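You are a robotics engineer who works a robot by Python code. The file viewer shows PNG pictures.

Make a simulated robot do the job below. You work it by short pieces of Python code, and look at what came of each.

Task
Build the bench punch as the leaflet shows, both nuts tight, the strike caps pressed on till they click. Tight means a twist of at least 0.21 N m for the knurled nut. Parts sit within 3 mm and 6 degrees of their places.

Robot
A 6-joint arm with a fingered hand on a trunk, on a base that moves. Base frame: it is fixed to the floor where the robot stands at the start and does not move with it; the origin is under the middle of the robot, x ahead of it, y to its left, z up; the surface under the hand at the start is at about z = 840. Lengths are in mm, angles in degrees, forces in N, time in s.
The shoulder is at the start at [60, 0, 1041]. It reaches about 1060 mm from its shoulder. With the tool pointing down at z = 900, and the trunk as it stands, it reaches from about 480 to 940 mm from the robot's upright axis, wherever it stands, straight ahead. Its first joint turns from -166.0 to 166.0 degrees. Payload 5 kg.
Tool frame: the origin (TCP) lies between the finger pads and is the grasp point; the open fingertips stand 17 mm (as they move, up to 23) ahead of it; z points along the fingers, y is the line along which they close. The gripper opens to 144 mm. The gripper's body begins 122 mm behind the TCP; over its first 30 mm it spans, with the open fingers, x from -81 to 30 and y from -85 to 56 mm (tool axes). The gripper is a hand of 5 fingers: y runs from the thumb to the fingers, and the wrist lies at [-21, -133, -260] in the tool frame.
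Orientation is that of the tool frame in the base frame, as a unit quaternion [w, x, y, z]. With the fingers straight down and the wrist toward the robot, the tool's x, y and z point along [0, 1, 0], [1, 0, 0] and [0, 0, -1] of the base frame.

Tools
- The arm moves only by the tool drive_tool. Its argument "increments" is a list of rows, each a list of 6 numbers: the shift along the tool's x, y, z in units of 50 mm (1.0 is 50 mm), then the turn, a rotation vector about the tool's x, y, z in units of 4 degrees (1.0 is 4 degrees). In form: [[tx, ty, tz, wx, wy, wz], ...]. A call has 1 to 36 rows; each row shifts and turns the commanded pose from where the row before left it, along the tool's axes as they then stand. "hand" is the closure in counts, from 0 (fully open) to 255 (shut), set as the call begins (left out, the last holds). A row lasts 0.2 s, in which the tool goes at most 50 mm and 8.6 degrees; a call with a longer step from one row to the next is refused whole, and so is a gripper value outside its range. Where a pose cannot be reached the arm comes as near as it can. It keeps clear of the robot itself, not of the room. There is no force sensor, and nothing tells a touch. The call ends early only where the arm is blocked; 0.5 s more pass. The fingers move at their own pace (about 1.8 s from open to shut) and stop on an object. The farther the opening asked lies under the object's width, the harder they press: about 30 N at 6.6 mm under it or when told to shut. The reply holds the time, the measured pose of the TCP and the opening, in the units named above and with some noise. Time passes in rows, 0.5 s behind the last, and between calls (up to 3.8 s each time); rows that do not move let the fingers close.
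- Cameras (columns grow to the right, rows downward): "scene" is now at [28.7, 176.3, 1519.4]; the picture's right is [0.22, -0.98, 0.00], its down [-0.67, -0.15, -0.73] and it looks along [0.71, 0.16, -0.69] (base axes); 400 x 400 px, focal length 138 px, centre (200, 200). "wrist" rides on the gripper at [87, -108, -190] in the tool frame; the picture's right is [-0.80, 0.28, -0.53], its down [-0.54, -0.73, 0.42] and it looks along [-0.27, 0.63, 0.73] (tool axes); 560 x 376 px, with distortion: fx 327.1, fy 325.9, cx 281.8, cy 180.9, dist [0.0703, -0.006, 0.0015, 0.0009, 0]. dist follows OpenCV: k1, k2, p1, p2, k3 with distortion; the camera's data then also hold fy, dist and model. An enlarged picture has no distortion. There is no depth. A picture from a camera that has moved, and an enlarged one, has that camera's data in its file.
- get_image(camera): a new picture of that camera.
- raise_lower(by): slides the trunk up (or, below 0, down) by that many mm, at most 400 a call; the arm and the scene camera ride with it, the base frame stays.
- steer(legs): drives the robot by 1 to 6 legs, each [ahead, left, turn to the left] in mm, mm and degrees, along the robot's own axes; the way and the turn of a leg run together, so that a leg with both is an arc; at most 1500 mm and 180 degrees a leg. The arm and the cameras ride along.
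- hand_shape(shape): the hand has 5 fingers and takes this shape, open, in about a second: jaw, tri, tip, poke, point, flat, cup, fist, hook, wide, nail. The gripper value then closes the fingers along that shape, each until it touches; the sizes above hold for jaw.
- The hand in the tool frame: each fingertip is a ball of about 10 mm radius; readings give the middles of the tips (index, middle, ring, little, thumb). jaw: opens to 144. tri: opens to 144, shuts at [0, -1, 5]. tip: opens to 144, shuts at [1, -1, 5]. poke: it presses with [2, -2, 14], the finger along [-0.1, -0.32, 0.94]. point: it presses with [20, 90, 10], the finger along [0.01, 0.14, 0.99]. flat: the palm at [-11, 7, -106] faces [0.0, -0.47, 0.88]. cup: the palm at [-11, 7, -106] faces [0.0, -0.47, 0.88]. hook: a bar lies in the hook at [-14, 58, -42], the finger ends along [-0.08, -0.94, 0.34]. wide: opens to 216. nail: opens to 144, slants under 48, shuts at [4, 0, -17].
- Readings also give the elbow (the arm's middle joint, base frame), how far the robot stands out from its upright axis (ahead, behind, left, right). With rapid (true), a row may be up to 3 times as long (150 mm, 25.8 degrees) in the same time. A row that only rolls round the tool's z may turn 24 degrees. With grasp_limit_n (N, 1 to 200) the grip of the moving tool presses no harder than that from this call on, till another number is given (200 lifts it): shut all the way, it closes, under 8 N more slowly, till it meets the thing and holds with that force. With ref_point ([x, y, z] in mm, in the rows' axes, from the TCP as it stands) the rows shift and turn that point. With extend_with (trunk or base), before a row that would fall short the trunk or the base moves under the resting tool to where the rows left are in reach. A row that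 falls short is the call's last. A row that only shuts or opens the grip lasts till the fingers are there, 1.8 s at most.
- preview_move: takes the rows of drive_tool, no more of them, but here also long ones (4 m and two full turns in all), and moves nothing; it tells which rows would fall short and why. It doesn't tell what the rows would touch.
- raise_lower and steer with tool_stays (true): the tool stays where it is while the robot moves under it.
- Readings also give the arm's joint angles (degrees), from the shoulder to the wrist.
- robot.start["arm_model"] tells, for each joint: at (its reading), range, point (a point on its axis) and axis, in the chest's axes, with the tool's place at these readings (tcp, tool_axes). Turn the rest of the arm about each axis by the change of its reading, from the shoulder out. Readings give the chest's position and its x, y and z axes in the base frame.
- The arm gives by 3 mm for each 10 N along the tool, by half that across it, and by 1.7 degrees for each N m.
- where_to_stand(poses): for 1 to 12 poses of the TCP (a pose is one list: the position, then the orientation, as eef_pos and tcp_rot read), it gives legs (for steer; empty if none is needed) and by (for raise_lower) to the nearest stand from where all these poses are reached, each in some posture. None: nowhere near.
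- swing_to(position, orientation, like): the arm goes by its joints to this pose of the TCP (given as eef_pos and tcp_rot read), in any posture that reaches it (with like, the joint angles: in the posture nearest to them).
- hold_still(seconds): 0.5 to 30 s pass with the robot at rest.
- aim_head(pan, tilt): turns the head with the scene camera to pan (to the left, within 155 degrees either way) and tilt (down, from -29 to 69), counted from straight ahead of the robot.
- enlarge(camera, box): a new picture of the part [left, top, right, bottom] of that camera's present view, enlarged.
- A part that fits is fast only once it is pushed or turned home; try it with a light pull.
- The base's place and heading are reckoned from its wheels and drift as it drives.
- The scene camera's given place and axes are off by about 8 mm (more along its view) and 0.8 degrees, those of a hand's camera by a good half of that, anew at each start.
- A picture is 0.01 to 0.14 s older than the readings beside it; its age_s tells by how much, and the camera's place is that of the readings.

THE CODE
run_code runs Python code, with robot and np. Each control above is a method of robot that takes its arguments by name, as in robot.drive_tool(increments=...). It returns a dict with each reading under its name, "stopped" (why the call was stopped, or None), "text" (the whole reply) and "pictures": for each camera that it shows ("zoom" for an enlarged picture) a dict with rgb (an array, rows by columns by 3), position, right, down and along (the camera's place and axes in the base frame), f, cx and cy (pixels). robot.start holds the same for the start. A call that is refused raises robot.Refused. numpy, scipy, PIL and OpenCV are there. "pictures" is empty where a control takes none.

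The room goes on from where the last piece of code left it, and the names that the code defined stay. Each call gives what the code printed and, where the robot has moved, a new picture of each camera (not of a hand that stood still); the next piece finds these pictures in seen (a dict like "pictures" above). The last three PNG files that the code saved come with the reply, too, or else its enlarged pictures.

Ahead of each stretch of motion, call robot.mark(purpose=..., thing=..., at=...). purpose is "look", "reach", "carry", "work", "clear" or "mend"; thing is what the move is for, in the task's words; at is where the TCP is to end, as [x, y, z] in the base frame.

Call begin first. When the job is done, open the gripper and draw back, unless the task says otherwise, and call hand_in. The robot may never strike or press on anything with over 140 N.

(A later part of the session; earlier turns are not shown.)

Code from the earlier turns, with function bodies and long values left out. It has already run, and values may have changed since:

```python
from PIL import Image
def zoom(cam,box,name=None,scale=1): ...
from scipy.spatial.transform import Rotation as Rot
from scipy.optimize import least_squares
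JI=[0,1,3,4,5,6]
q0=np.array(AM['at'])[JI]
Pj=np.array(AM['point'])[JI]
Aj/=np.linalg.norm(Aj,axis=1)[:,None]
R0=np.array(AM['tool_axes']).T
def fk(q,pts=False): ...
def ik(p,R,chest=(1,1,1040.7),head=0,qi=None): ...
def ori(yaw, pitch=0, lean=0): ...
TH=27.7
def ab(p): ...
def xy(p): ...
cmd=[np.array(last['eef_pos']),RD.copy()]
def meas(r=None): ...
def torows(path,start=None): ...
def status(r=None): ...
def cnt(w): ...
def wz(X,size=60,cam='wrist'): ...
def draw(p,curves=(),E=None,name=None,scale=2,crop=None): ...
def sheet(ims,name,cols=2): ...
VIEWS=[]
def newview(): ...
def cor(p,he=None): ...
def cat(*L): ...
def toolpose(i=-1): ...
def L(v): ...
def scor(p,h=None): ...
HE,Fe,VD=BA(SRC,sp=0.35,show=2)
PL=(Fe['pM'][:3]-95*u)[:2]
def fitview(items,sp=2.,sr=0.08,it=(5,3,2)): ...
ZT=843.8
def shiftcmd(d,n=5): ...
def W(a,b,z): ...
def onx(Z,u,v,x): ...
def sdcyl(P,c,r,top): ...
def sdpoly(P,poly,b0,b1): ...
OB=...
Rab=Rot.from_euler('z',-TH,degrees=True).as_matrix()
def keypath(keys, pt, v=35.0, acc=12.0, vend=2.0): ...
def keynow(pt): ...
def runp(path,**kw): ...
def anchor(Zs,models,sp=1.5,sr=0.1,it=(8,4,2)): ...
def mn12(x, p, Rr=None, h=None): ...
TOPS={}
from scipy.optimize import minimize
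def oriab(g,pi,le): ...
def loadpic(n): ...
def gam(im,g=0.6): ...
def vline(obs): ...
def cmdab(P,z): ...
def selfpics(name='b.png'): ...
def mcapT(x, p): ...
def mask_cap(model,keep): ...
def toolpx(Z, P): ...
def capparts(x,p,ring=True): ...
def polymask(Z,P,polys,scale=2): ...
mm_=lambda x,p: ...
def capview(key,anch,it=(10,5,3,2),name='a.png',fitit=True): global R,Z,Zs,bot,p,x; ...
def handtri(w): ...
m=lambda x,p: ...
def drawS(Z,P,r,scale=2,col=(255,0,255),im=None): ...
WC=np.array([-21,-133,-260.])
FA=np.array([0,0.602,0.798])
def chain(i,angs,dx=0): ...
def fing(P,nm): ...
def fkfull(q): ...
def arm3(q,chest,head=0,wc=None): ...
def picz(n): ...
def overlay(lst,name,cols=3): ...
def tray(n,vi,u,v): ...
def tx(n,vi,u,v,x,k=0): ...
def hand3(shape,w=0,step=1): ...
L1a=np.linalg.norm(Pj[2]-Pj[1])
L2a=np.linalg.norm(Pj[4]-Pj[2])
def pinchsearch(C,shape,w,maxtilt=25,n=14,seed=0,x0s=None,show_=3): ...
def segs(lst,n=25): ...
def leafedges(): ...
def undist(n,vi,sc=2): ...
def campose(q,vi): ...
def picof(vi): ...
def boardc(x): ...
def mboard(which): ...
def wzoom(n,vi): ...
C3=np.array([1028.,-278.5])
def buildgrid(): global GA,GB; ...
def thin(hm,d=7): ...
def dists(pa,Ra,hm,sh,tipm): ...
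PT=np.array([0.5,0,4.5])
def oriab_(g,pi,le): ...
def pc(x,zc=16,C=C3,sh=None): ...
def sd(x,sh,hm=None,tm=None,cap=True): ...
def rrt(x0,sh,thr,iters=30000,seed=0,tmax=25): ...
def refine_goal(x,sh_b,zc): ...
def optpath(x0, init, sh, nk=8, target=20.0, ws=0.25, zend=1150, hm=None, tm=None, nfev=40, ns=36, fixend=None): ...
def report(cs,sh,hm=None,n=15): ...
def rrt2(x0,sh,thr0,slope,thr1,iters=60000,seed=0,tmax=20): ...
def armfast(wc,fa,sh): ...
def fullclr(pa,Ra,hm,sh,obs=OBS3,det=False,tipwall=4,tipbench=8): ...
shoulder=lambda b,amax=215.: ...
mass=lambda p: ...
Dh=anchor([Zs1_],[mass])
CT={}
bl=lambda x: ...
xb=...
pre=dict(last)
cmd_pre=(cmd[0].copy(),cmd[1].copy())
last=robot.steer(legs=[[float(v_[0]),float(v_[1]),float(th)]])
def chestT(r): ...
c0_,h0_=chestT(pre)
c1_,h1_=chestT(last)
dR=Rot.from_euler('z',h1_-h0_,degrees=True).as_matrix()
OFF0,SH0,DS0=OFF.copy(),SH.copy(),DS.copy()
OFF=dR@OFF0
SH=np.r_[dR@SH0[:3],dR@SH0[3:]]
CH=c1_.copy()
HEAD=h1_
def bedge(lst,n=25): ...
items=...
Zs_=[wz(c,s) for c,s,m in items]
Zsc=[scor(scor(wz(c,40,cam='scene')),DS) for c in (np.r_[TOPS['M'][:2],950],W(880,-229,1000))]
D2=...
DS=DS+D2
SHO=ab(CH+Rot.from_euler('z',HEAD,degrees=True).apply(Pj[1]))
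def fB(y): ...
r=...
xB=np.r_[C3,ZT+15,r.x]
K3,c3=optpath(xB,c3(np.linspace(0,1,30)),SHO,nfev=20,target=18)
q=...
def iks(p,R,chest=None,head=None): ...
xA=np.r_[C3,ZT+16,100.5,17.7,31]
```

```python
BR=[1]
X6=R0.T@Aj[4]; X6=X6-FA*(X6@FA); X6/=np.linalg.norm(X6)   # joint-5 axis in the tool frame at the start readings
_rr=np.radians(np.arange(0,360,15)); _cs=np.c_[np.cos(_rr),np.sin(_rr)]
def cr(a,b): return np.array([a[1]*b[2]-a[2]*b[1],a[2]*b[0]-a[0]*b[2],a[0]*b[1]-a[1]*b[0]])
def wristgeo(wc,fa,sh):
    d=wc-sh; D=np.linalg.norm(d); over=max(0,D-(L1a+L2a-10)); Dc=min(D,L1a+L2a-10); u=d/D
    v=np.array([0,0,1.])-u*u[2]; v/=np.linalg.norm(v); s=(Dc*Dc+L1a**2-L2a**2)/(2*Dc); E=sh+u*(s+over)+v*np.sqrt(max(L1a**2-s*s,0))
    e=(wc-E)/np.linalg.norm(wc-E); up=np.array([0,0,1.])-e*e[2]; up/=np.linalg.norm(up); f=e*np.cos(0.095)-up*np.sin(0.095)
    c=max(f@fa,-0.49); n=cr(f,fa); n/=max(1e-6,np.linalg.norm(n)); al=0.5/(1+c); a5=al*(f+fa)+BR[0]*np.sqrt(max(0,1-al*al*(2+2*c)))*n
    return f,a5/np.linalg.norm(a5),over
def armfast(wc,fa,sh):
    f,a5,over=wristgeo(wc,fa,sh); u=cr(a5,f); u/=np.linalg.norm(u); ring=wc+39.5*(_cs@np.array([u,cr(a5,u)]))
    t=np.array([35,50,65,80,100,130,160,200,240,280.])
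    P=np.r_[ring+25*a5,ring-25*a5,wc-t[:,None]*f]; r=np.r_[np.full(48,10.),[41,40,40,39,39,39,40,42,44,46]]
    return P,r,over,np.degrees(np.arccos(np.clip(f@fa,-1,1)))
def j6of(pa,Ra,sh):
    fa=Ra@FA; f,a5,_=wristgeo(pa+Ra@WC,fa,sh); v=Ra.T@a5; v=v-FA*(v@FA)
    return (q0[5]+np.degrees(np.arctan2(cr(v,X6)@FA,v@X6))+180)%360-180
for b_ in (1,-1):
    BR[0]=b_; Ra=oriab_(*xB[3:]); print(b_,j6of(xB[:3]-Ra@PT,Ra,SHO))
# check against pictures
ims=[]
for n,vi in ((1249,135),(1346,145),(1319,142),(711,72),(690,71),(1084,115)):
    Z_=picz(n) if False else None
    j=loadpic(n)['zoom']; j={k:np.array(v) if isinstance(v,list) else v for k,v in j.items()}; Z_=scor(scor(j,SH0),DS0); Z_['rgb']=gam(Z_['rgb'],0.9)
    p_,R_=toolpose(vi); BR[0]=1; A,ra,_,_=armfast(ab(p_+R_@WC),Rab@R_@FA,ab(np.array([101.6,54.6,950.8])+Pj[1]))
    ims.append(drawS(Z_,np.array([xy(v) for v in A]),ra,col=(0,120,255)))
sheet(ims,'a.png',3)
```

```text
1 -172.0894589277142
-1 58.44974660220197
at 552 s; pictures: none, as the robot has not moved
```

View /workdir/runs/start0/a.png

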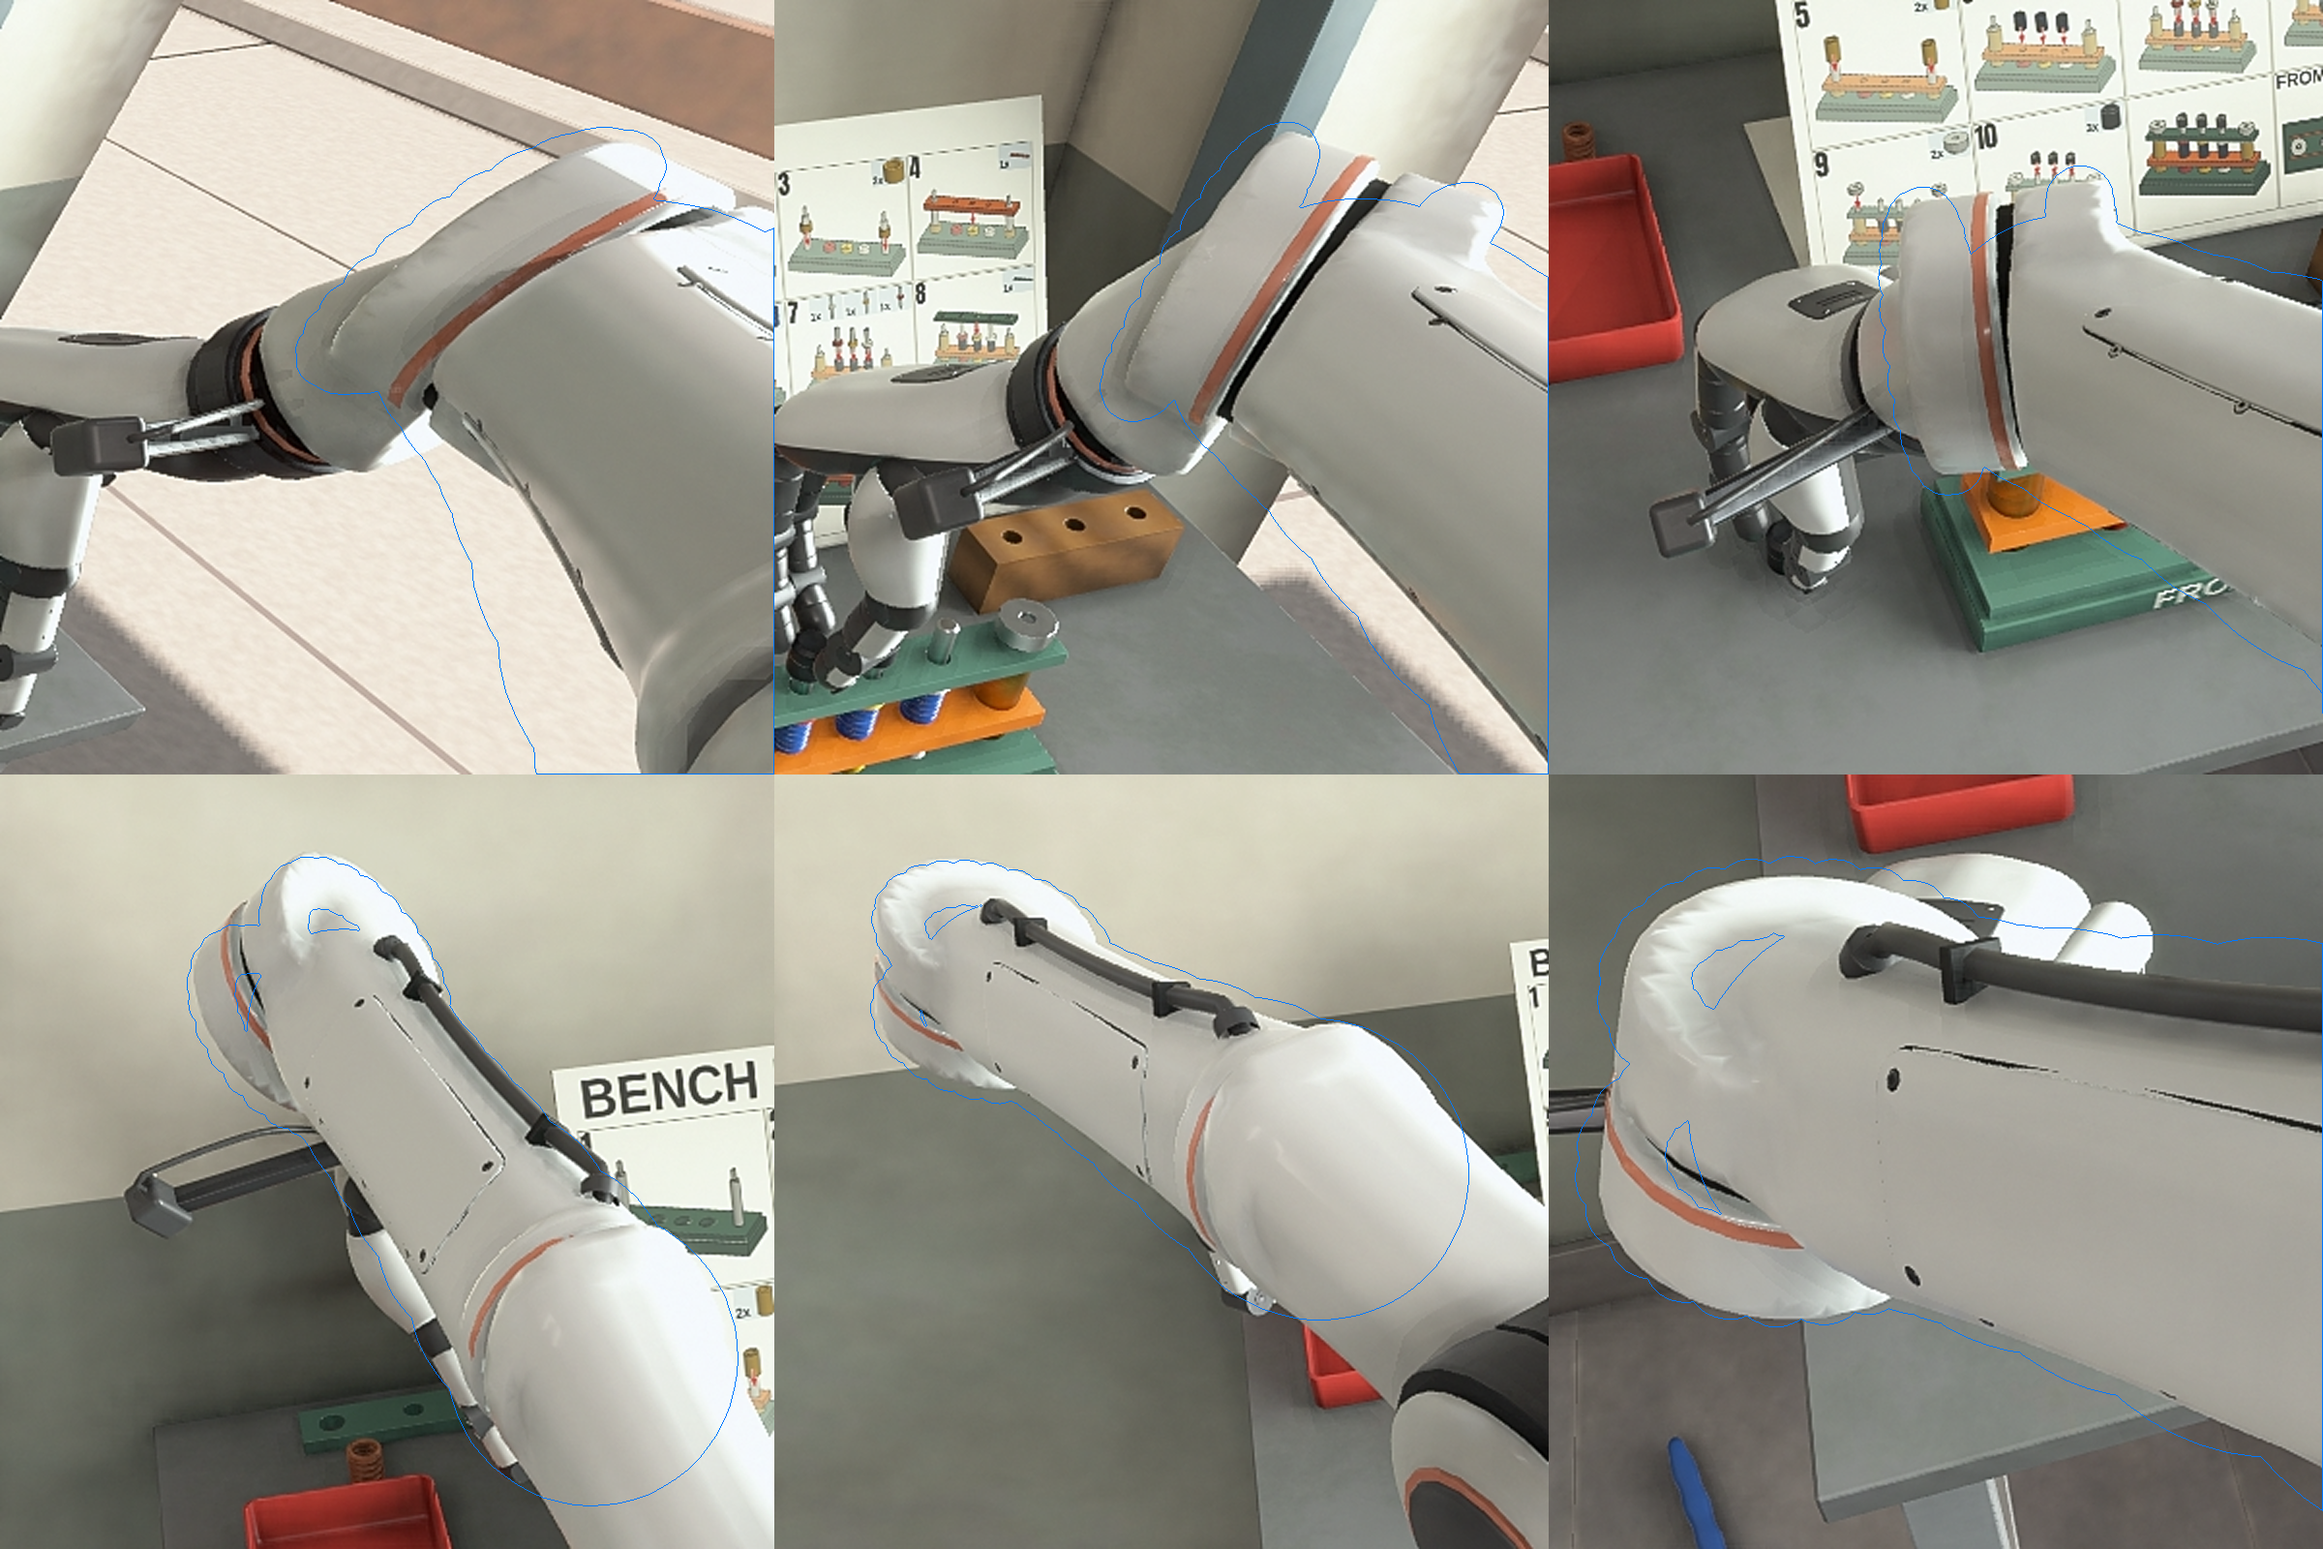

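```python
def goalopt(x_,zc,mt,sh,j6lim=169):
    def f(y):
        Ra=oriab_(*y); return -pc(np.r_[y,0],zc,sh=sh)+3*max(0,abs(np.degrees(np.arcsin(Ra[2,1])))-mt)+2*max(0,(abs(j6of(np.r_[C3,ZT+zc]-Ra@PT,Ra,sh))-j6lim))+(30 if BR[0]==1 and j6of(np.r_[C3,ZT+zc]-Ra@PT,Ra,sh)>0 else 0)
    r=minimize(f,x_,method='Nelder-Mead',options=dict(maxfev=400,initial_simplex=np.array(x_,float)+np.r_[np.zeros((1,3)),np.diag([-3,2,2])])); Ra=oriab_(*r.x); pa=np.r_[C3,ZT+zc]-Ra@PT
    c=fullclr(pa,Ra,hand3('tip',32),sh,det=True)
    print(BR[0],r.x.round(1),round(-r.fun,1),'tilt',round(np.degrees(np.arcsin(Ra[2,1])),1),'j6',round(j6of(pa,Ra,sh)),(pa+Ra@WC).round(),{k:v for k,v in c.items() if isinstance(v,tuple) and v[0]<-r.fun+4}); return r.x
for b_ in (1,-1):
    BR[0]=b_
    for x_,zc,mt in (([117,-8,21],15,12),([112,-14,15],15,20),([125,-14,17],15,20),([99,17,30],16,15),([95,19,29],17,19),([108,3,22],15,10)):
        goalopt(x_,zc,mt,SHO)
```

```text
1 [115.6  -6.1  20.4] 2.6 tilt -5.7 j6 -169 [1004. -405. 1126.] {'wall': (2.6, 'wrist'), 'board': (2.6, 'cam')}
1 [110.  -13.7  15.8] -11.7 tilt -13.2 j6 -153 [ 996. -361. 1142.] {'board': (-11.7, 'cam')}
1 [115.6  -6.1  20.4] 2.6 tilt -5.7 j6 -169 [1004. -405. 1126.] {'wall': (2.6, 'curl'), 'board': (2.6, 'cam')}
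1 [111.3  13.3  34.8] -31.7 tilt 10.9 j6 169 [ 993. -496. 1058.] {}
1 [111.2  13.4  34.8] -31.4 tilt 11.0 j6 169 [ 993. -497. 1059.] {}
1 [115.6  -6.1  20.4] 2.6 tilt -5.7 j6 -169 [1004. -405. 1126.] {'wall': (2.6, 'curl'), 'board': (2.6, 'cam')}
-1 [119.6  -8.2  21.1] 5.9 tilt -7.6 j6 59 [1004. -400. 1128.] {'wall': (5.9, 'curl'), 'bench': (8.9, 'itip'), 'board': (5.9, 'arm'), 'wedge': (5.9, 'index')}
-1 [110.  -13.7  15.8] -11.7 tilt -13.2 j6 69 [ 996. -361. 1142.] {'board': (-11.7, 'cam')}
-1 [119.6  -8.5  21.7] 4.7 tilt -7.9 j6 58 [1001. -400. 1128.] {'wall': (6.8, 'curl'), 'board': (4.7, 'cam'), 'wedge': (4.7, 'index')}
-1 [99.8 17.6 31.3] 3.2 tilt 15.0 j6 54 [ 973. -498. 1052.] {'bench': (7.0, 'thumb'), 'board': (3.1, 'arm'), 'wedge': (3.2, 'palm')}
-1 [97.5 20.2 29.8] 6.5 tilt 17.4 j6 58 [ 975. -503. 1047.] {'wall': (6.5, 'curl'), 'bench': (6.7, 'thumb'), 'board': (6.5, 'arm'), 'wedge': (6.5, 'palm')}
-1 [119.6  -8.2  21.1] 5.9 tilt -7.6 j6 59 [1004. -400. 1128.] {'wall': (5.9, 'curl'), 'bench': (8.9, 'itip'), 'board': (5.9, 'arm'), 'wedge': (5.9, 'index')}
at 552 s; pictures: none, as the robot has not moved
```

```python
BR[0]=1
for d_ in ((0,0,0),(0,0,-40),(0,0,-80),(-15,-30,0),(10,0,0),(10,0,-40)):
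    for lim in (169,171):
        print(d_,lim,end=' '); goalopt([117,-8,21],15,12,SHO+d_,lim)
qa=np.array(last['joint angles'])[JI]; x_=c3(1); R_=ori(TH+x_[3],x_[4],x_[5]); pe_=W(*x_[:3])-R_@PT
Rz=Rot.from_euler('z',HEAD,degrees=True).as_matrix()
qb=iks(pe_,R_)[1]
for t in np.linspace(0,1,11):
    q=qa+(qb-qa)*t; p_,R2_=fk(q); print(q.round(),ab(CH+Rz@p_).round())
```

```text
(0, 0, 0) 169 1 [115.6  -6.1  20.4] 2.6 tilt -5.7 j6 -169 [1004. -405. 1126.] {'wall': (2.6, 'wrist'), 'board': (2.6, 'cam')}
(0, 0, 0) 171 1 [117.9  -7.4  21.2] 4.3 tilt -6.9 j6 -171 [1002. -403. 1127.] {'wall': (4.3, 'wrist'), 'board': (4.2, 'cam'), 'wedge': (7.1, 'index')}
(0, 0, -40) 169 1 [117.2  -7.4  20.4] 2.7 tilt -7.0 j6 -169 [1004. -401. 1128.] {'wall': (2.7, 'wrist'), 'board': (2.7, 'cam')}
(0, 0, -40) 171 1 [119.9  -9.   21.1] 4.2 tilt -8.4 j6 -171 [1002. -397. 1130.] {'wall': (4.2, 'wrist'), 'board': (4.1, 'cam'), 'wedge': (5.2, 'index')}
(0, 0, -80) 169 1 [119.6  -9.6  20.1] 2.5 tilt -9.0 j6 -169 [1004. -392. 1132.] {'wall': (2.5, 'wrist'), 'board': (2.5, 'arm'), 'wedge': (6.3, 'index')}
(0, 0, -80) 171 1 [121.7 -10.8  20.6] 3.7 tilt -10.1 j6 -171 [1003. -390. 1133.] {'wall': (3.7, 'wrist'), 'board': (3.6, 'arm'), 'wedge': (3.7, 'index')}
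(-15, -30, 0) 169 1 [120.7  -9.6  21.1] 4.3 tilt -8.9 j6 -169 [1002. -395. 1130.] {'wall': (4.3, 'wrist'), 'board': (4.2, 'cam'), 'wedge': (4.3, 'index')}
(-15, -30, 0) 171 1 [120.7  -9.6  21.1] 4.3 tilt -8.9 j6 -169 [1002. -395. 1130.] {'wall': (4.3, 'wrist'), 'board': (4.2, 'cam'), 'wedge': (4.3, 'index')}
(10, 0, 0) 169 1 [115.1  -6.   20. ] 1.9 tilt -5.6 j6 -169 [1005. -405. 1126.] {'wall': (1.9, 'curl'), 'board': (1.9, 'cam')}
(10, 0, 0) 171 1 [116.6  -6.5  21. ] 3.9 tilt -6.0 j6 -171 [1003. -406. 1126.] {'wall': (3.9, 'curl'), 'board': (3.9, 'cam')}
(10, 0, -40) 169 1 [115.6  -6.1  20.4] 2.5 tilt -5.7 j6 -169 [1004. -406. 1126.] {'wall': (2.7, 'curl'), 'board': (2.6, 'cam')}
(10, 0, -40) 171 1 [118.   -7.5  21.2] 4.2 tilt -7.0 j6 -171 [1002. -402. 1127.] {'wall': (4.2, 'wrist'), 'board': (4.1, 'cam'), 'wedge': (7.0, 'index')}
[ -2. -20. 123.  13.  60. -64.] [ 678. -173. 1212.]
[ -0. -15. 117.   1.  46. -51.] [ 765. -252. 1220.]
[  2.  -9. 112. -11.  31. -37.] [ 849. -319. 1254.]
[  3.  -4. 107. -22.  17. -23.] [ 925. -361. 1301.]
[  5.   2. 101. -34.   2.  -9.] [ 991. -374. 1350.]
[  7.   7.  96. -46. -12.   4.] [1041. -360. 1384.]
[  8.  13.  91. -58. -27.  18.] [1074. -327. 1392.]
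[ 10.  18.  86. -69. -41.  32.] [1086. -290. 1367.]
[ 12.  24.  80. -81. -55.  46.] [1075. -265. 1311.]
[ 14.  29.  75. -93. -70.  60.] [1041. -266. 1235.]
[  15.   34.   70. -105.  -84.   73.] [ 988. -300. 1154.]
at 552 s; pictures: none, as the robot has not moved
```

```python
BR[0]=1; J6=[170.5]
_sd=sd
def sd(x,sh,hm=None,tm=None,cap=True):
    d=_sd(x,sh,hm,tm,cap); Ra=oriab_(*x[3:]); j=j6of(x[:3]-Ra@PT,Ra,sh); j=j-360 if j>90 else j
    return np.r_[d,np.full(6,18-8*max(0,-j-J6[0]+1.5))]
yB=goalopt([117,-8,21],15,12,SHO,170.5); xB=np.r_[C3,ZT+15,yB]
K3,c3=optpath(xB,c3(np.linspace(0,1,30)),SHO,nfev=25,target=18); report(c3,SHO,n=22)
print([round(j6of(c3(t)[:3]-oriab_(*c3(t)[3:])@PT,oriab_(*c3(t)[3:]),SHO),1) for t in np.linspace(0,1,22)])
def cpose(x_): R_=ori(TH+x_[3],x_[4],x_[5]); return (W(*x_[:3])-R_@PT-OFF,R_)
pp_=[cpose(c3(t)) for t in np.linspace(1,0,20)]
print(robot.preview_move(increments=torows(pp_))['text'])
```

```text
1 [116.9  -6.8  21. ] 3.8 tilt -6.3 j6 -170 [1003. -405. 1126.] {'wall': (3.8, 'wrist'), 'board': (3.7, 'cam')}
[1028. -278.  859.  117.   -7.   21.] wr [1003. -405. 1126.] {'wall': (3.8, 'wrist'), 'board': (3.7, 'cam')} 0
[1022. -289.  865.  115.   -5.   20.] wr [1001. -419. 1131.] {'wall': (5.9, 'wrist'), 'board': (4.1, 'cam')} 0
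[1017. -297.  871.  113.   -3.   19.] wr [ 999. -433. 1135.] {'wall': (7.9, 'wrist'), 'board': (4.8, 'cam')} 0
[1013. -301.  880.  110.   -0.   19.] wr [ 997. -448. 1137.] {'wall': (10.1, 'wrist'), 'board': (9.7, 'arm'), 'wedge': (11.2, 'index')} 0
[1010. -301.  890.  107.    4.   19.] wr [ 995. -463. 1137.] {'wall': (12.3, 'curl'), 'board': (11.1, 'arm'), 'wedge': (14.4, 'palm')} 0
[1007. -299.  901.  104.    8.   19.] wr [ 992. -477. 1138.] {'wall': (13.6, 'curl'), 'board': (15.3, 'arm'), 'wedge': (17.3, 'palm')} 0
[1004. -298.  913.  101.   12.   18.] wr [ 989. -488. 1140.] {'wall': (15.4, 'curl')} 0
[1000. -298.  925.  100.   14.   17.] wr [ 988. -496. 1146.] {'wall': (16.7, 'curl'), 'board': (19.4, 'neck')} 0
[ 998. -299.  938.   99.   15.   16.] wr [ 989. -499. 1158.] {'wall': (16.4, 'curl'), 'board': (18.4, 'palm')} 0
[ 998. -300.  952.   98.   14.   14.] wr [ 992. -496. 1175.] {'wall': (13.7, 'curl'), 'board': (13.4, 'palm')} 0
[ 998. -301.  966.   97.   13.   12.] wr [ 995. -490. 1194.] {'wall': (10.0, 'palm'), 'board': (9.0, 'palm')} 0
[ 998. -301.  980.   96.   11.   11.] wr [ 994. -485. 1214.] {'wall': (7.7, 'palm'), 'board': (7.1, 'palm')} 0
[ 996. -301.  996.   94.   11.   10.] wr [ 988. -481. 1232.] {'wall': (8.5, 'palm'), 'board': (7.3, 'palm')} 0
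[ 994. -300. 1011.   93.   10.   11.] wr [ 979. -478. 1248.] {'wall': (11.4, 'curl'), 'board': (11.6, 'index')} 0
[ 995. -300. 1027.   92.   10.   13.] wr [ 967. -477. 1264.] {'wall': (13.6, 'curl'), 'board': (14.0, 'index')} 0
[ 996. -300. 1044.   91.    9.   16.] wr [ 955. -476. 1279.] {'wall': (16.1, 'curl'), 'board': (17.2, 'index')} 0
[ 997. -300. 1061.   91.    9.   19.] wr [ 943. -474. 1295.] {'wall': (19.1, 'curl'), 'board': (19.6, 'index')} 0
[ 997. -300. 1078.   91.    8.   21.] wr [ 932. -471. 1311.] {'wall': (22.6, 'curl'), 'board': (25.8, 'index')} 0
[ 996. -300. 1095.   91.    8.   23.] wr [ 922. -468. 1328.] {'wall': (26.4, 'curl')} 0
[ 994. -300. 1113.   90.    7.   25.] wr [ 911. -464. 1346.] {'wall': (30.4, 'curl'), 'side': (30.1, 'wrist')} 0
[ 992. -300. 1132.   90.    6.   26.] wr [ 901. -460. 1364.] {'side': (27.6, 'wrist')} 0
[ 990. -300. 1150.   90.    5.   28.] wr [ 891. -456. 1382.] {'side': (27.5, 'wrist')} 0
[np.float64(-170.3), np.float64(-169.8), np.float64(-169.4), np.float64(-169.2), np.float64(-169.2), np.float64(-169.2), np.float64(-169.2), np.float64(-168.5), np.float64(-166.8), np.float64(-163.8), np.float64(-160.3), np.float64(-157.0), np.float64(-154.3), np.float64(-152.9), np.float64(-153.1), np.float64(-154.3), np.float64(-155.7), np.float64(-156.4), np.float64(-156.5), np.float64(-156.4), np.float64(-156.0), np.float64(-155.6)]
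every row is in reach
fingertips at the last pose, as now bent (base frame): [[1013.0, 241.0, 853.0], [1026.0, 260.0, 862.0], [1043.0, 234.0, 952.0], [1052.0, 244.0, 966.0], [1066.0, 214.0, 865.0]]
at 552 s; pictures: scene, wrist
```

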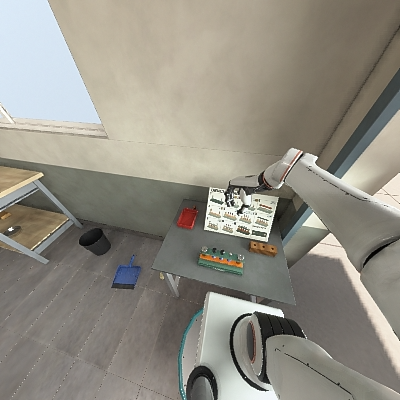

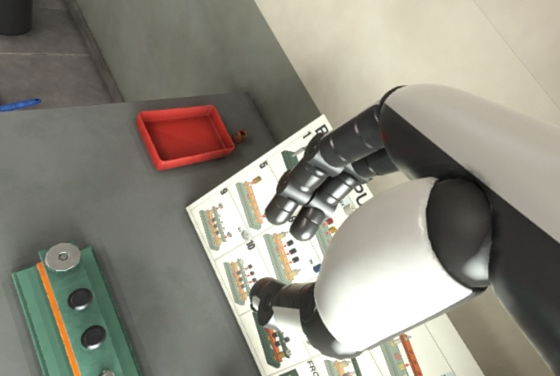

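```python
for g in (119.6,122,124,126):
    t=robot.preview_move(increments=torows(pp_+[cpose(np.r_[xB[:3],g,-8.2,21.1])]))['text']; Ra=oriab_(g,-8.2,21.1)
    print(g,round(j6of(xB[:3]-Ra@PT,Ra,SHO),1),t[:230].replace('\n',' | '))
shiftcmd(np.array([-1.,-0.8,0.4]),1)
def ck(x_): return np.r_[ab(W(*x_[:3])-OFF),x_[3:]]
tz=lambda z_,c=None:float(np.interp(z_,(c or c3)(np.linspace(0,1,200))[:,2],np.linspace(0,1,200)))
k0=keynow(PT); print(k0)
keys=[k0,ck([840,-245,1215,68,3,15]),ck([965,-295,1178,87,5,26])]+[ck(c3(tz(z_))) for z_ in (1130,1090,1050)]
path=keypath(keys,PT,v=36,acc=7)
HT32=hand3('tip',32)
def pclr(path,hm=None):
    out=[]
    for p_,R_ in path:
        c=fullclr(ab(p_+OFF),Rab@R_,hm or HT32,SHO,det=True); out.append(min((v[0],k,v[1]) for k,v in c.items() if isinstance(v,tuple)))
    print(len(path),out)
pclr(path); pclr(path[:9],hand3('tip',144))
print(robot.preview_move(increments=torows(path))['text'][:60])
```

```text
119.6 -171.9 every row is in reach | fingertips at the last pose, as now bent (base frame): [[1013.0, 240.0, 853.0], [1025.0, 259.0, 861.0], [1041.0, 235.0, 952.0], [1049.0, 246.0, 966.0], [1067.0, 215.0, 866.0]]
122 -174.1 every row is in reach | fingertips at the last pose, as now bent (base frame): [[1012.0, 239.0, 852.0], [1024.0, 258.0, 861.0], [1041.0, 235.0, 952.0], [1048.0, 246.0, 966.0], [1067.0, 216.0, 866.0]]
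124 -176.0 would fall short: row 21 (row 21: joint 6 at its end (1 is at the shoulder); short by 1.0 mm and 3.0 degrees; another posture of the arm reaches the last pose; with extend_with the robot looks for a place from which the rows are i
126 -178.0 would fall short: row 21 (row 21: joint 6 at its end (1 is at the shoulder); short by 2.0 mm and 5.0 degrees; another posture of the arm reaches the last pose; with extend_with the robot looks for a place from which the rows are i
[ 676.94 -170.39 1206.59   38.27   -0.49   -2.63]
19 [(237.7, 'board', 'curl'), (233.0, 'board', 'curl'), (225.8, 'board', 'curl'), (212.9, 'board', 'itip'), (194.8, 'board', 'itip'), (174.2, 'board', 'itip'), (153.9, 'board', 'itip'), (134.8, 'board', 'itip'), (117.3, 'board', 'itip'), (93.6, 'side', 'wrist'), (67.9, 'side', 'wrist'), (47.4, 'side', 'wrist'), (31.4, 'side', 'wrist'), (27.9, 'side', 'wrist'), (29.5, 'wall', 'curl'), (24.3, 'wall', 'curl'), (20.7, 'board', 'index'), (18.3, 'wall', 'curl'), (17.1, 'wall', 'curl')]
9 [(208.0, 'board', 'itip'), (203.0, 'board', 'itip'), (195.0, 'board', 'itip'), (183.8, 'board', 'itip'), (169.7, 'board', 'itip'), (154.0, 'board', 'itip'), (138.9, 'board', 'itip'), (124.9, 'board', 'itip'), (112.1, 'board', 'itip')]
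every row is in reach
fingertips at the last pose, as now be
at 552 s; pictures: scene, wrist
```

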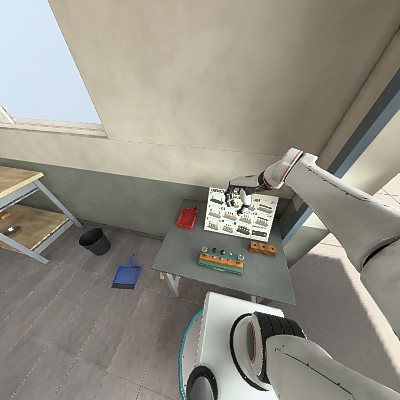

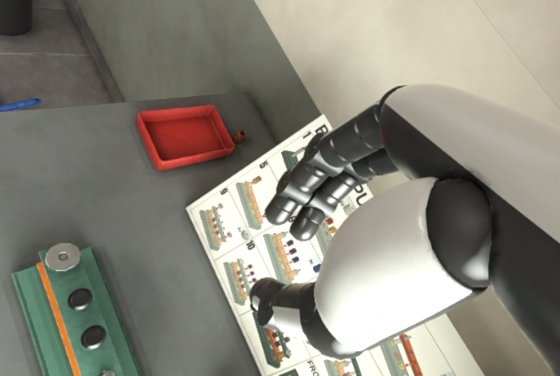

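```python
robot.mark(purpose='reach',thing='strike cap behind the leaflet',at=L(cpose(xB)[0]))
last=robot.hand_shape(shape='tip')
runp(path,hand=cnt(34),grasp_limit_n=10)
newview(); print(last['fingertips'],last['joint angles'])
```

```text
t 557.5 pos [1025.9  197.1 1056.3] meas-cmd [ 4.05 -1.01  1.46] rot [-0.02  0.12 -0.06] w 35.4 stop None
view 148 cam in tool [  89.61 -108.37 -188.97] drot [-0.   -0.04  0.01]
[[-0.5, 27.0, 6.5], [-12.2, -5.0, -66.9], [-34.9, -9.9, -78.7], [-51.6, -12.1, -87.0], [-0.6, -29.0, 4.2]] [15.6, 50.9, 0.0, 55.9, 21.4, 94.9, -154.7]
at 557 s; pictures: scene, wrist
```

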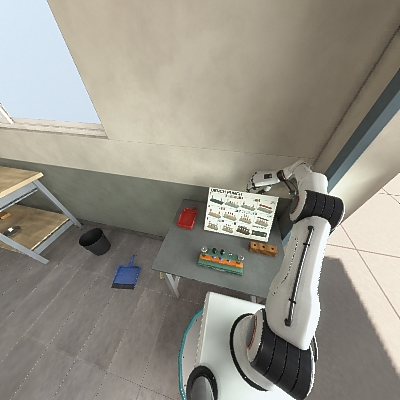

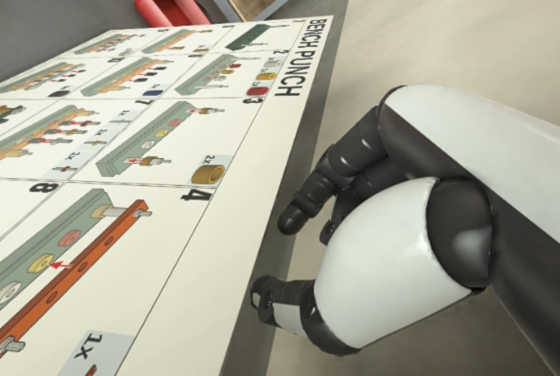

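```python
SRC='mix'
VD[len(VIEWS)-1]=np.array([0,0,0,-1.2,-0.9,0.])
p,R=toolpose(); print('tool',ab(p+R@PT),'cmd',ab(cmd[0]+OFF+cmd[1]@PT))
Zw_=cor(zoom('wrist',[0,0,560,376]))
def overl(Z_,shape='tip',w=34,scale=2,arm=True,pose=None):
    p,R=pose or toolpose(); S,N=hand3(shape,w); Zc=dict(Z_); Zc['rgb']=gam(Z_['rgb'],0.8); im=draw(Zc,bl(xb)+wl(),scale=scale)
    P=p+S[:,:3]@R.T; c_=N=='cam'
    if Z_['position'][2]>1500:
        im=drawS(Z_,P[~c_],S[~c_,3],scale,(0,255,0),im); im=drawS(Z_,P[c_],S[c_,3],scale,(255,255,0),im)
        if arm: A,ra,_,_=armfast(ab(p+R@WC),Rab@R@FA,SHO); im=drawS(Z_,np.array([xy(v) for v in A]),ra,scale,(0,120,255),im)
    else:
        k_=np.isin(N,['itip','ttip','index','curl']); im=drawS(Z_,P[k_],S[k_,3],scale,(0,255,0),im)
    return im
ZPAINT=onx(scor(scor(zoom('scene',[150,150,220,220])),DS),200,200,1062.7)[2] if False else None
wl=lambda:segs([((1062.7,-531,ZT),(1062.7,0,ZT)),((1062.7,-583,843),(1062.7,-583,1300)),((968,-357.5,847),(907,-357.5,1053)),((968,-357.5,847),(968,-100,847)),((977.5,-439,847),(977.5,-16,847)),((977.5,-439,847),(785,-439,847))],40)
Zs=scor(scor(wz(W(980,-400,1170),200,cam='scene')),DS)
Image.fromarray(overl(Zw_)).save('a.png'); Image.fromarray(overl(Zs,scale=3)).save('b.png')
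```

```text
tool [ 998.11 -301.81 1051.11] cmd [ 996.76 -299.96 1050.  ]
at 557 s; pictures: a.png, b.png
```

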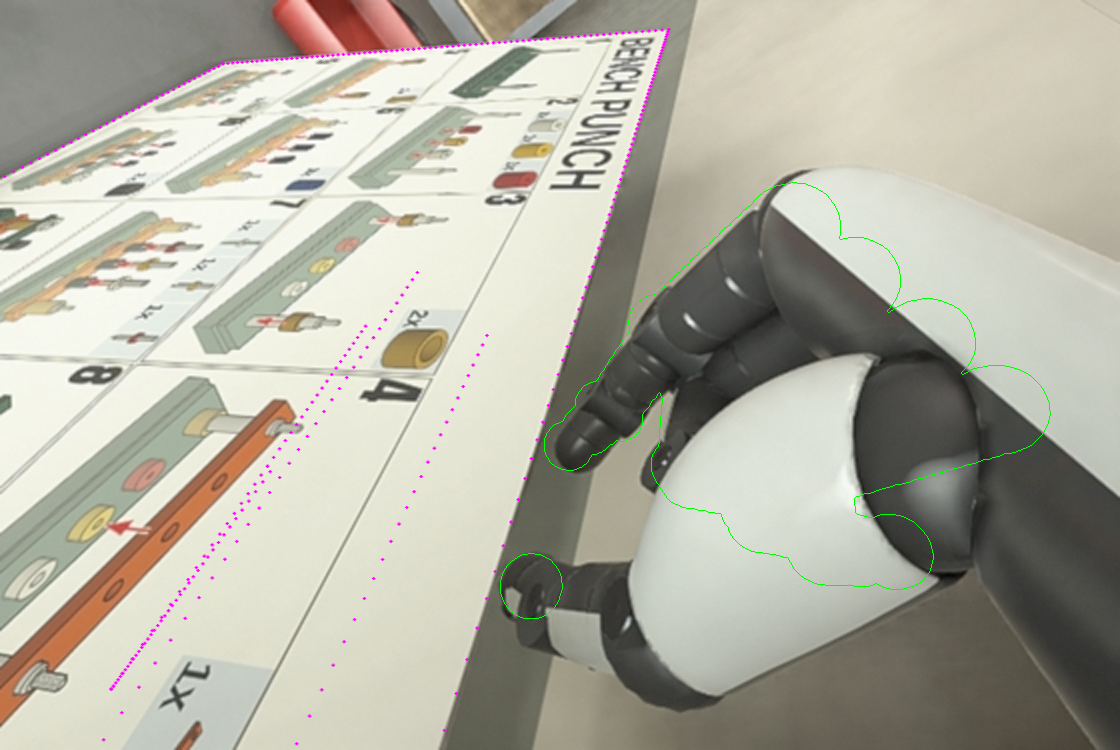

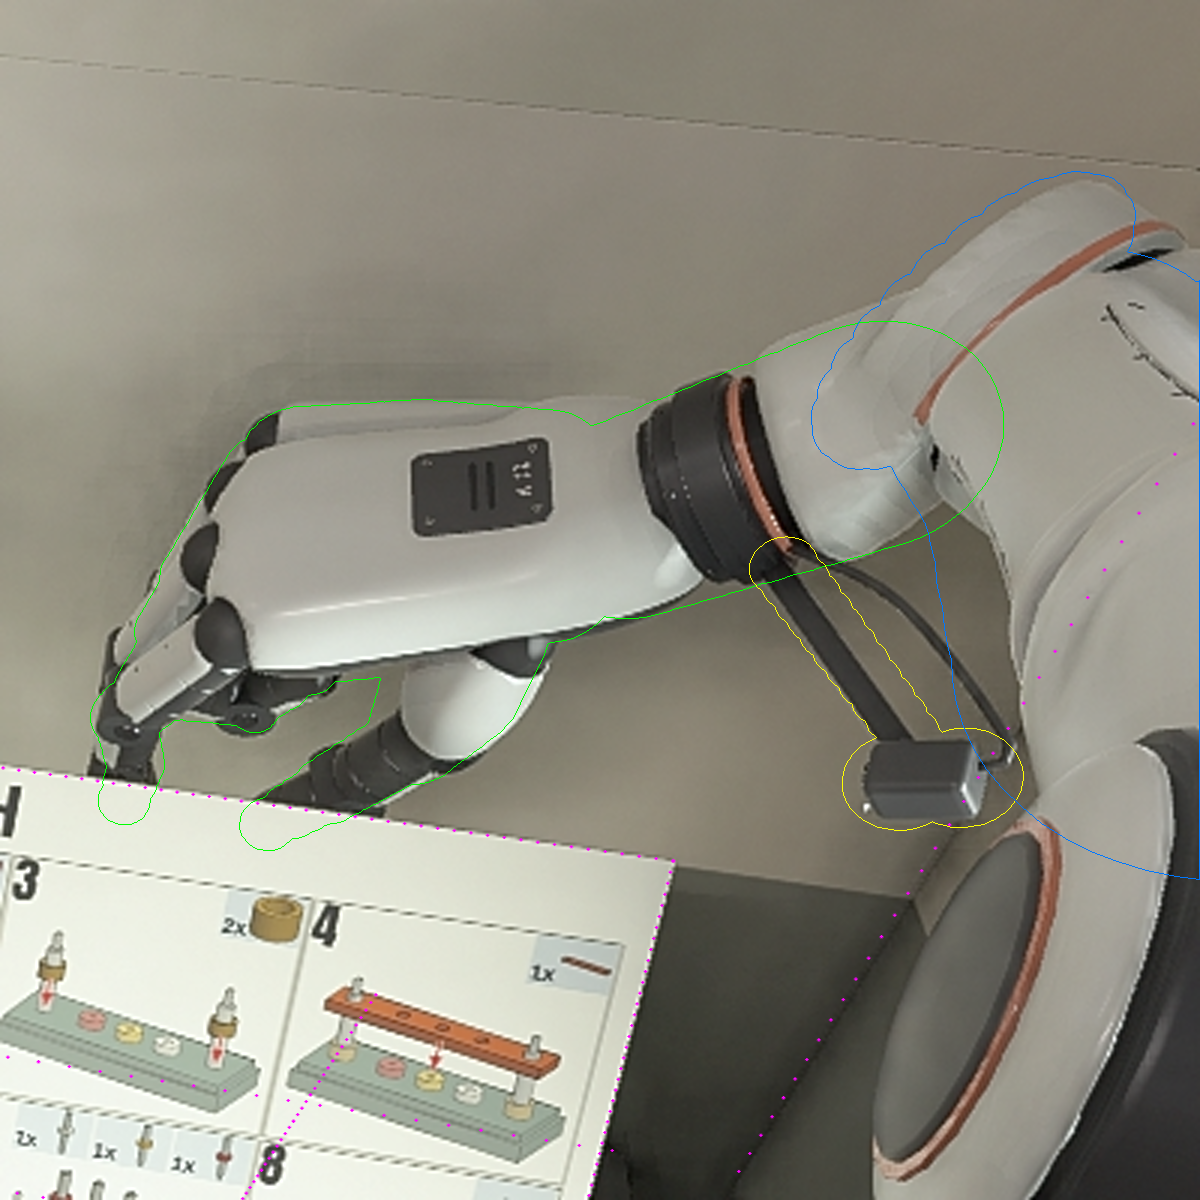

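```python
p,R=toolpose(); d_=p-cmd[0]-OFF; print(d_); shiftcmd(d_,1)
PT=np.array([0,-0.5,4.8])
def along(z0,z1,n=6,c=None): return [ck((c or c3)(t)) for t in np.linspace(tz(z0,c),tz(z1,c),n+1)[1:]]
path=keypath([keynow(PT)]+along(1050,985,5),PT,v=12,acc=4); pclr(path)
runp(path); newview(); VD[len(VIEWS)-1]=np.array([0,0,0,-1.2,-0.9,0.])
p,R=toolpose(); print('tool',ab(p+R@PT),'cmd',ab(cmd[0]+OFF+cmd[1]@PT))
Zw_=cor(zoom('wrist',[0,0,560,376])); Zs=scor(scor(wz(W(980,-400,1130),200,cam='scene')),DS)
Image.fromarray(overl(Zw_)).save('a.png'); Image.fromarray(overl(Zs,scale=3)).save('b.png')
```

```text
[ 2.07 -1.01  1.11]
8 [(15.9, 'wall', 'curl'), (15.8, 'wall', 'curl'), (13.8, 'board', 'index'), (12.3, 'board', 'index'), (10.4, 'board', 'index'), (7.0, 'board', 'palm'), (5.8, 'board', 'palm'), (5.9, 'board', 'palm')]
t 560.1 pos [1023.6  197.9  990.1] meas-cmd [ 1.08  0.27 -0.08] rot [-0.04 -0.3  -0.17] w 35.4 stop None
view 149 cam in tool [  87.71 -108.05 -190.29] drot [-0.1   0.04 -0.  ]
tool [ 997.19 -300.35  985.5 ] cmd [ 997.14 -300.93  985.  ]
at 560 s; pictures: scene, wrist, a.png, b.png
```

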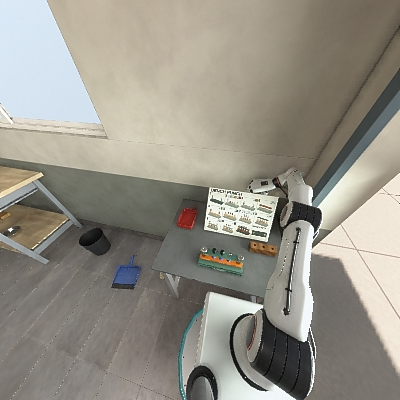

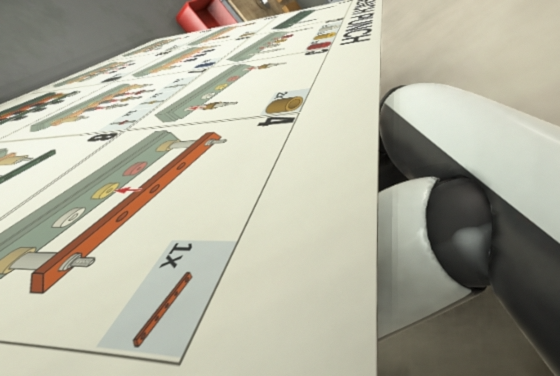

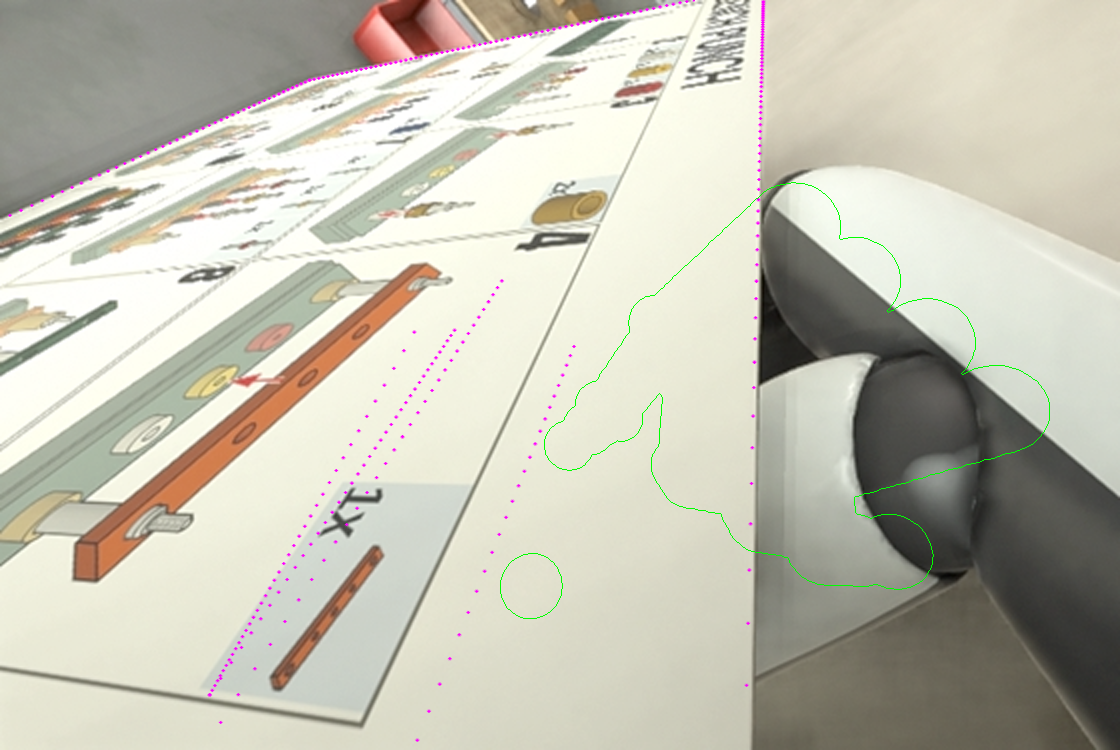

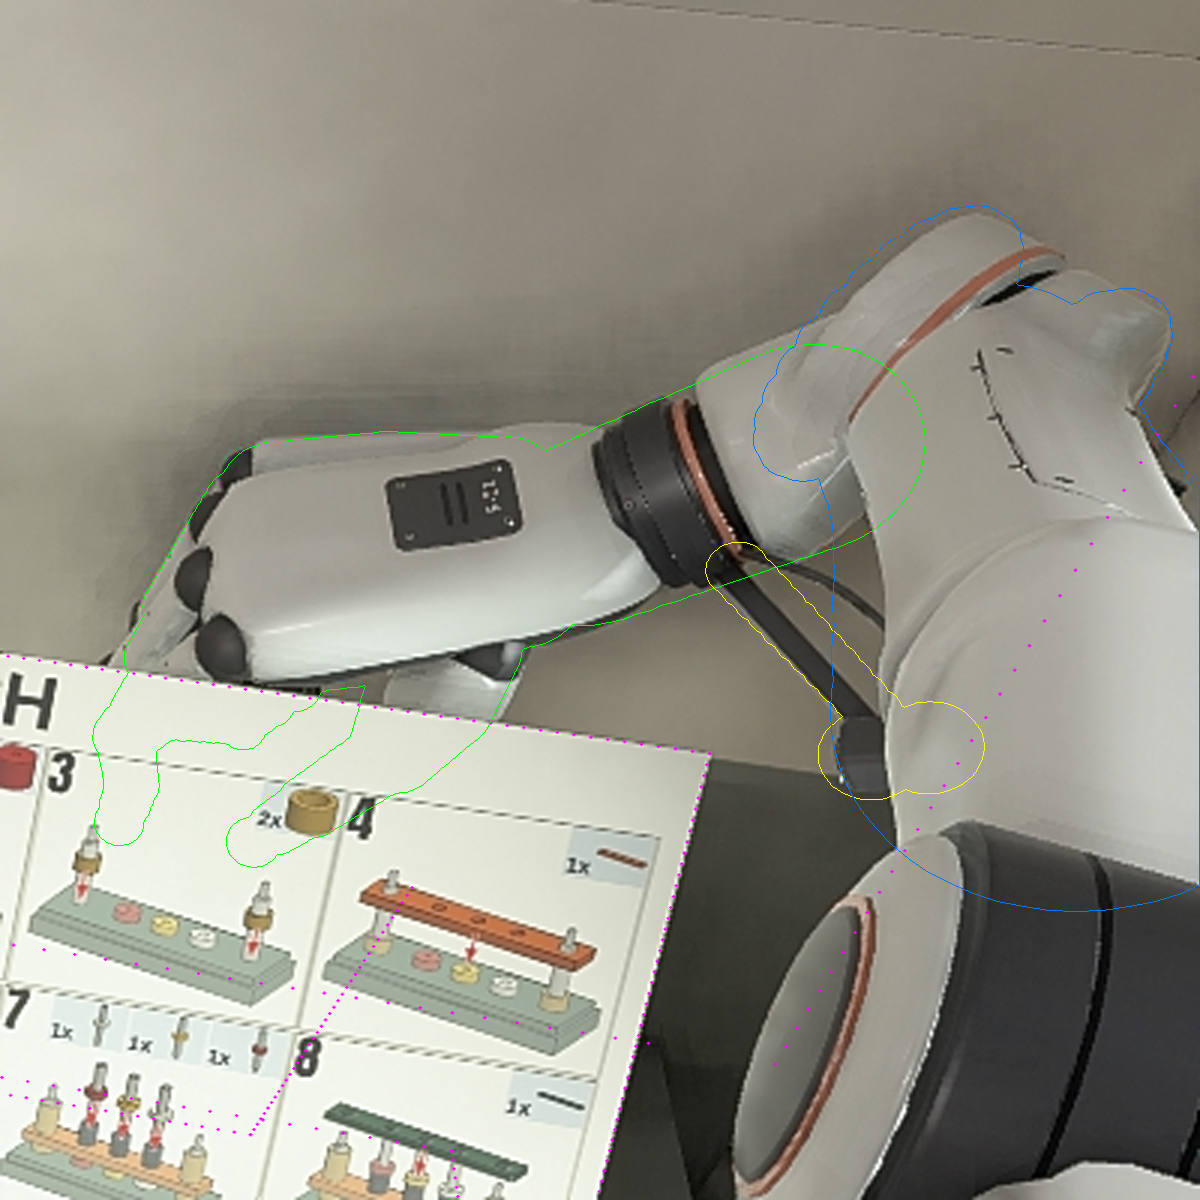

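```python
_h3=hand3
def hand3(shape,w=0,step=1):
    S,N=_h3(shape,w); S=S.copy()
    if shape=='tip':
        k_=np.isin(N,['itip','index']); S[k_,0]-=2.5*np.clip((S[k_,2]+110)/115,0,1)
    ex=[np.r_[-52,-42,-162,21.],np.r_[WC+58*FA,37.]]
    return np.r_[S,ex],np.r_[N,['palm','neck']]
HT32=hand3('tip',34); HT=thin(HT32); TM_=np.isin(HT[1],['itip','ttip'])*1.
path=keypath([keynow(PT)]+[k+[0.8,0,0,0,0,0] for k in along(985,908,6)],PT,v=12,acc=4); pclr(path)
runp(path); newview(); VD[len(VIEWS)-1]=np.array([0,0,0,-1.2,-0.9,0.])
p,R=toolpose(); print('tool',ab(p+R@PT),'cmd',ab(cmd[0]+OFF+cmd[1]@PT),last['joint angles'])
Zw_=cor(zoom('wrist',[0,0,560,376])); Zs=scor(scor(wz(W(980,-430,1100),200,cam='scene')),DS)
Image.fromarray(overl(Zw_)).save('a.png'); Image.fromarray(overl(Zs,scale=3)).save('b.png')
```

```text
10 [(6.6, 'board', 'palm'), (8.0, 'board', 'palm'), (9.2, 'board', 'palm'), (12.3, 'board', 'palm'), (15.2, 'wall', 'curl'), (16.6, 'wall', 'curl'), (16.3, 'board', 'neck'), (15.6, 'wall', 'curl'), (15.0, 'wall', 'curl'), (14.7, 'wall', 'curl')]
t 562.4 pos [1029.8  205.6  911.5] meas-cmd [ 1.23  1.64 -1.51] rot [ 0.14  0.16 -0.08] w 35.4 stop None
view 150 cam in tool [  87.66 -107.52 -190.9 ] drot [-0.25 -0.05 -0.05]
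tool [1006.73 -296.32  907.13] cmd [1006.02 -297.96  908.  ] [15.2, 70.6, 0.0, 41.0, 18.1, 101.1, -169.0]
at 562 s; pictures: scene, wrist, a.png, b.png
```

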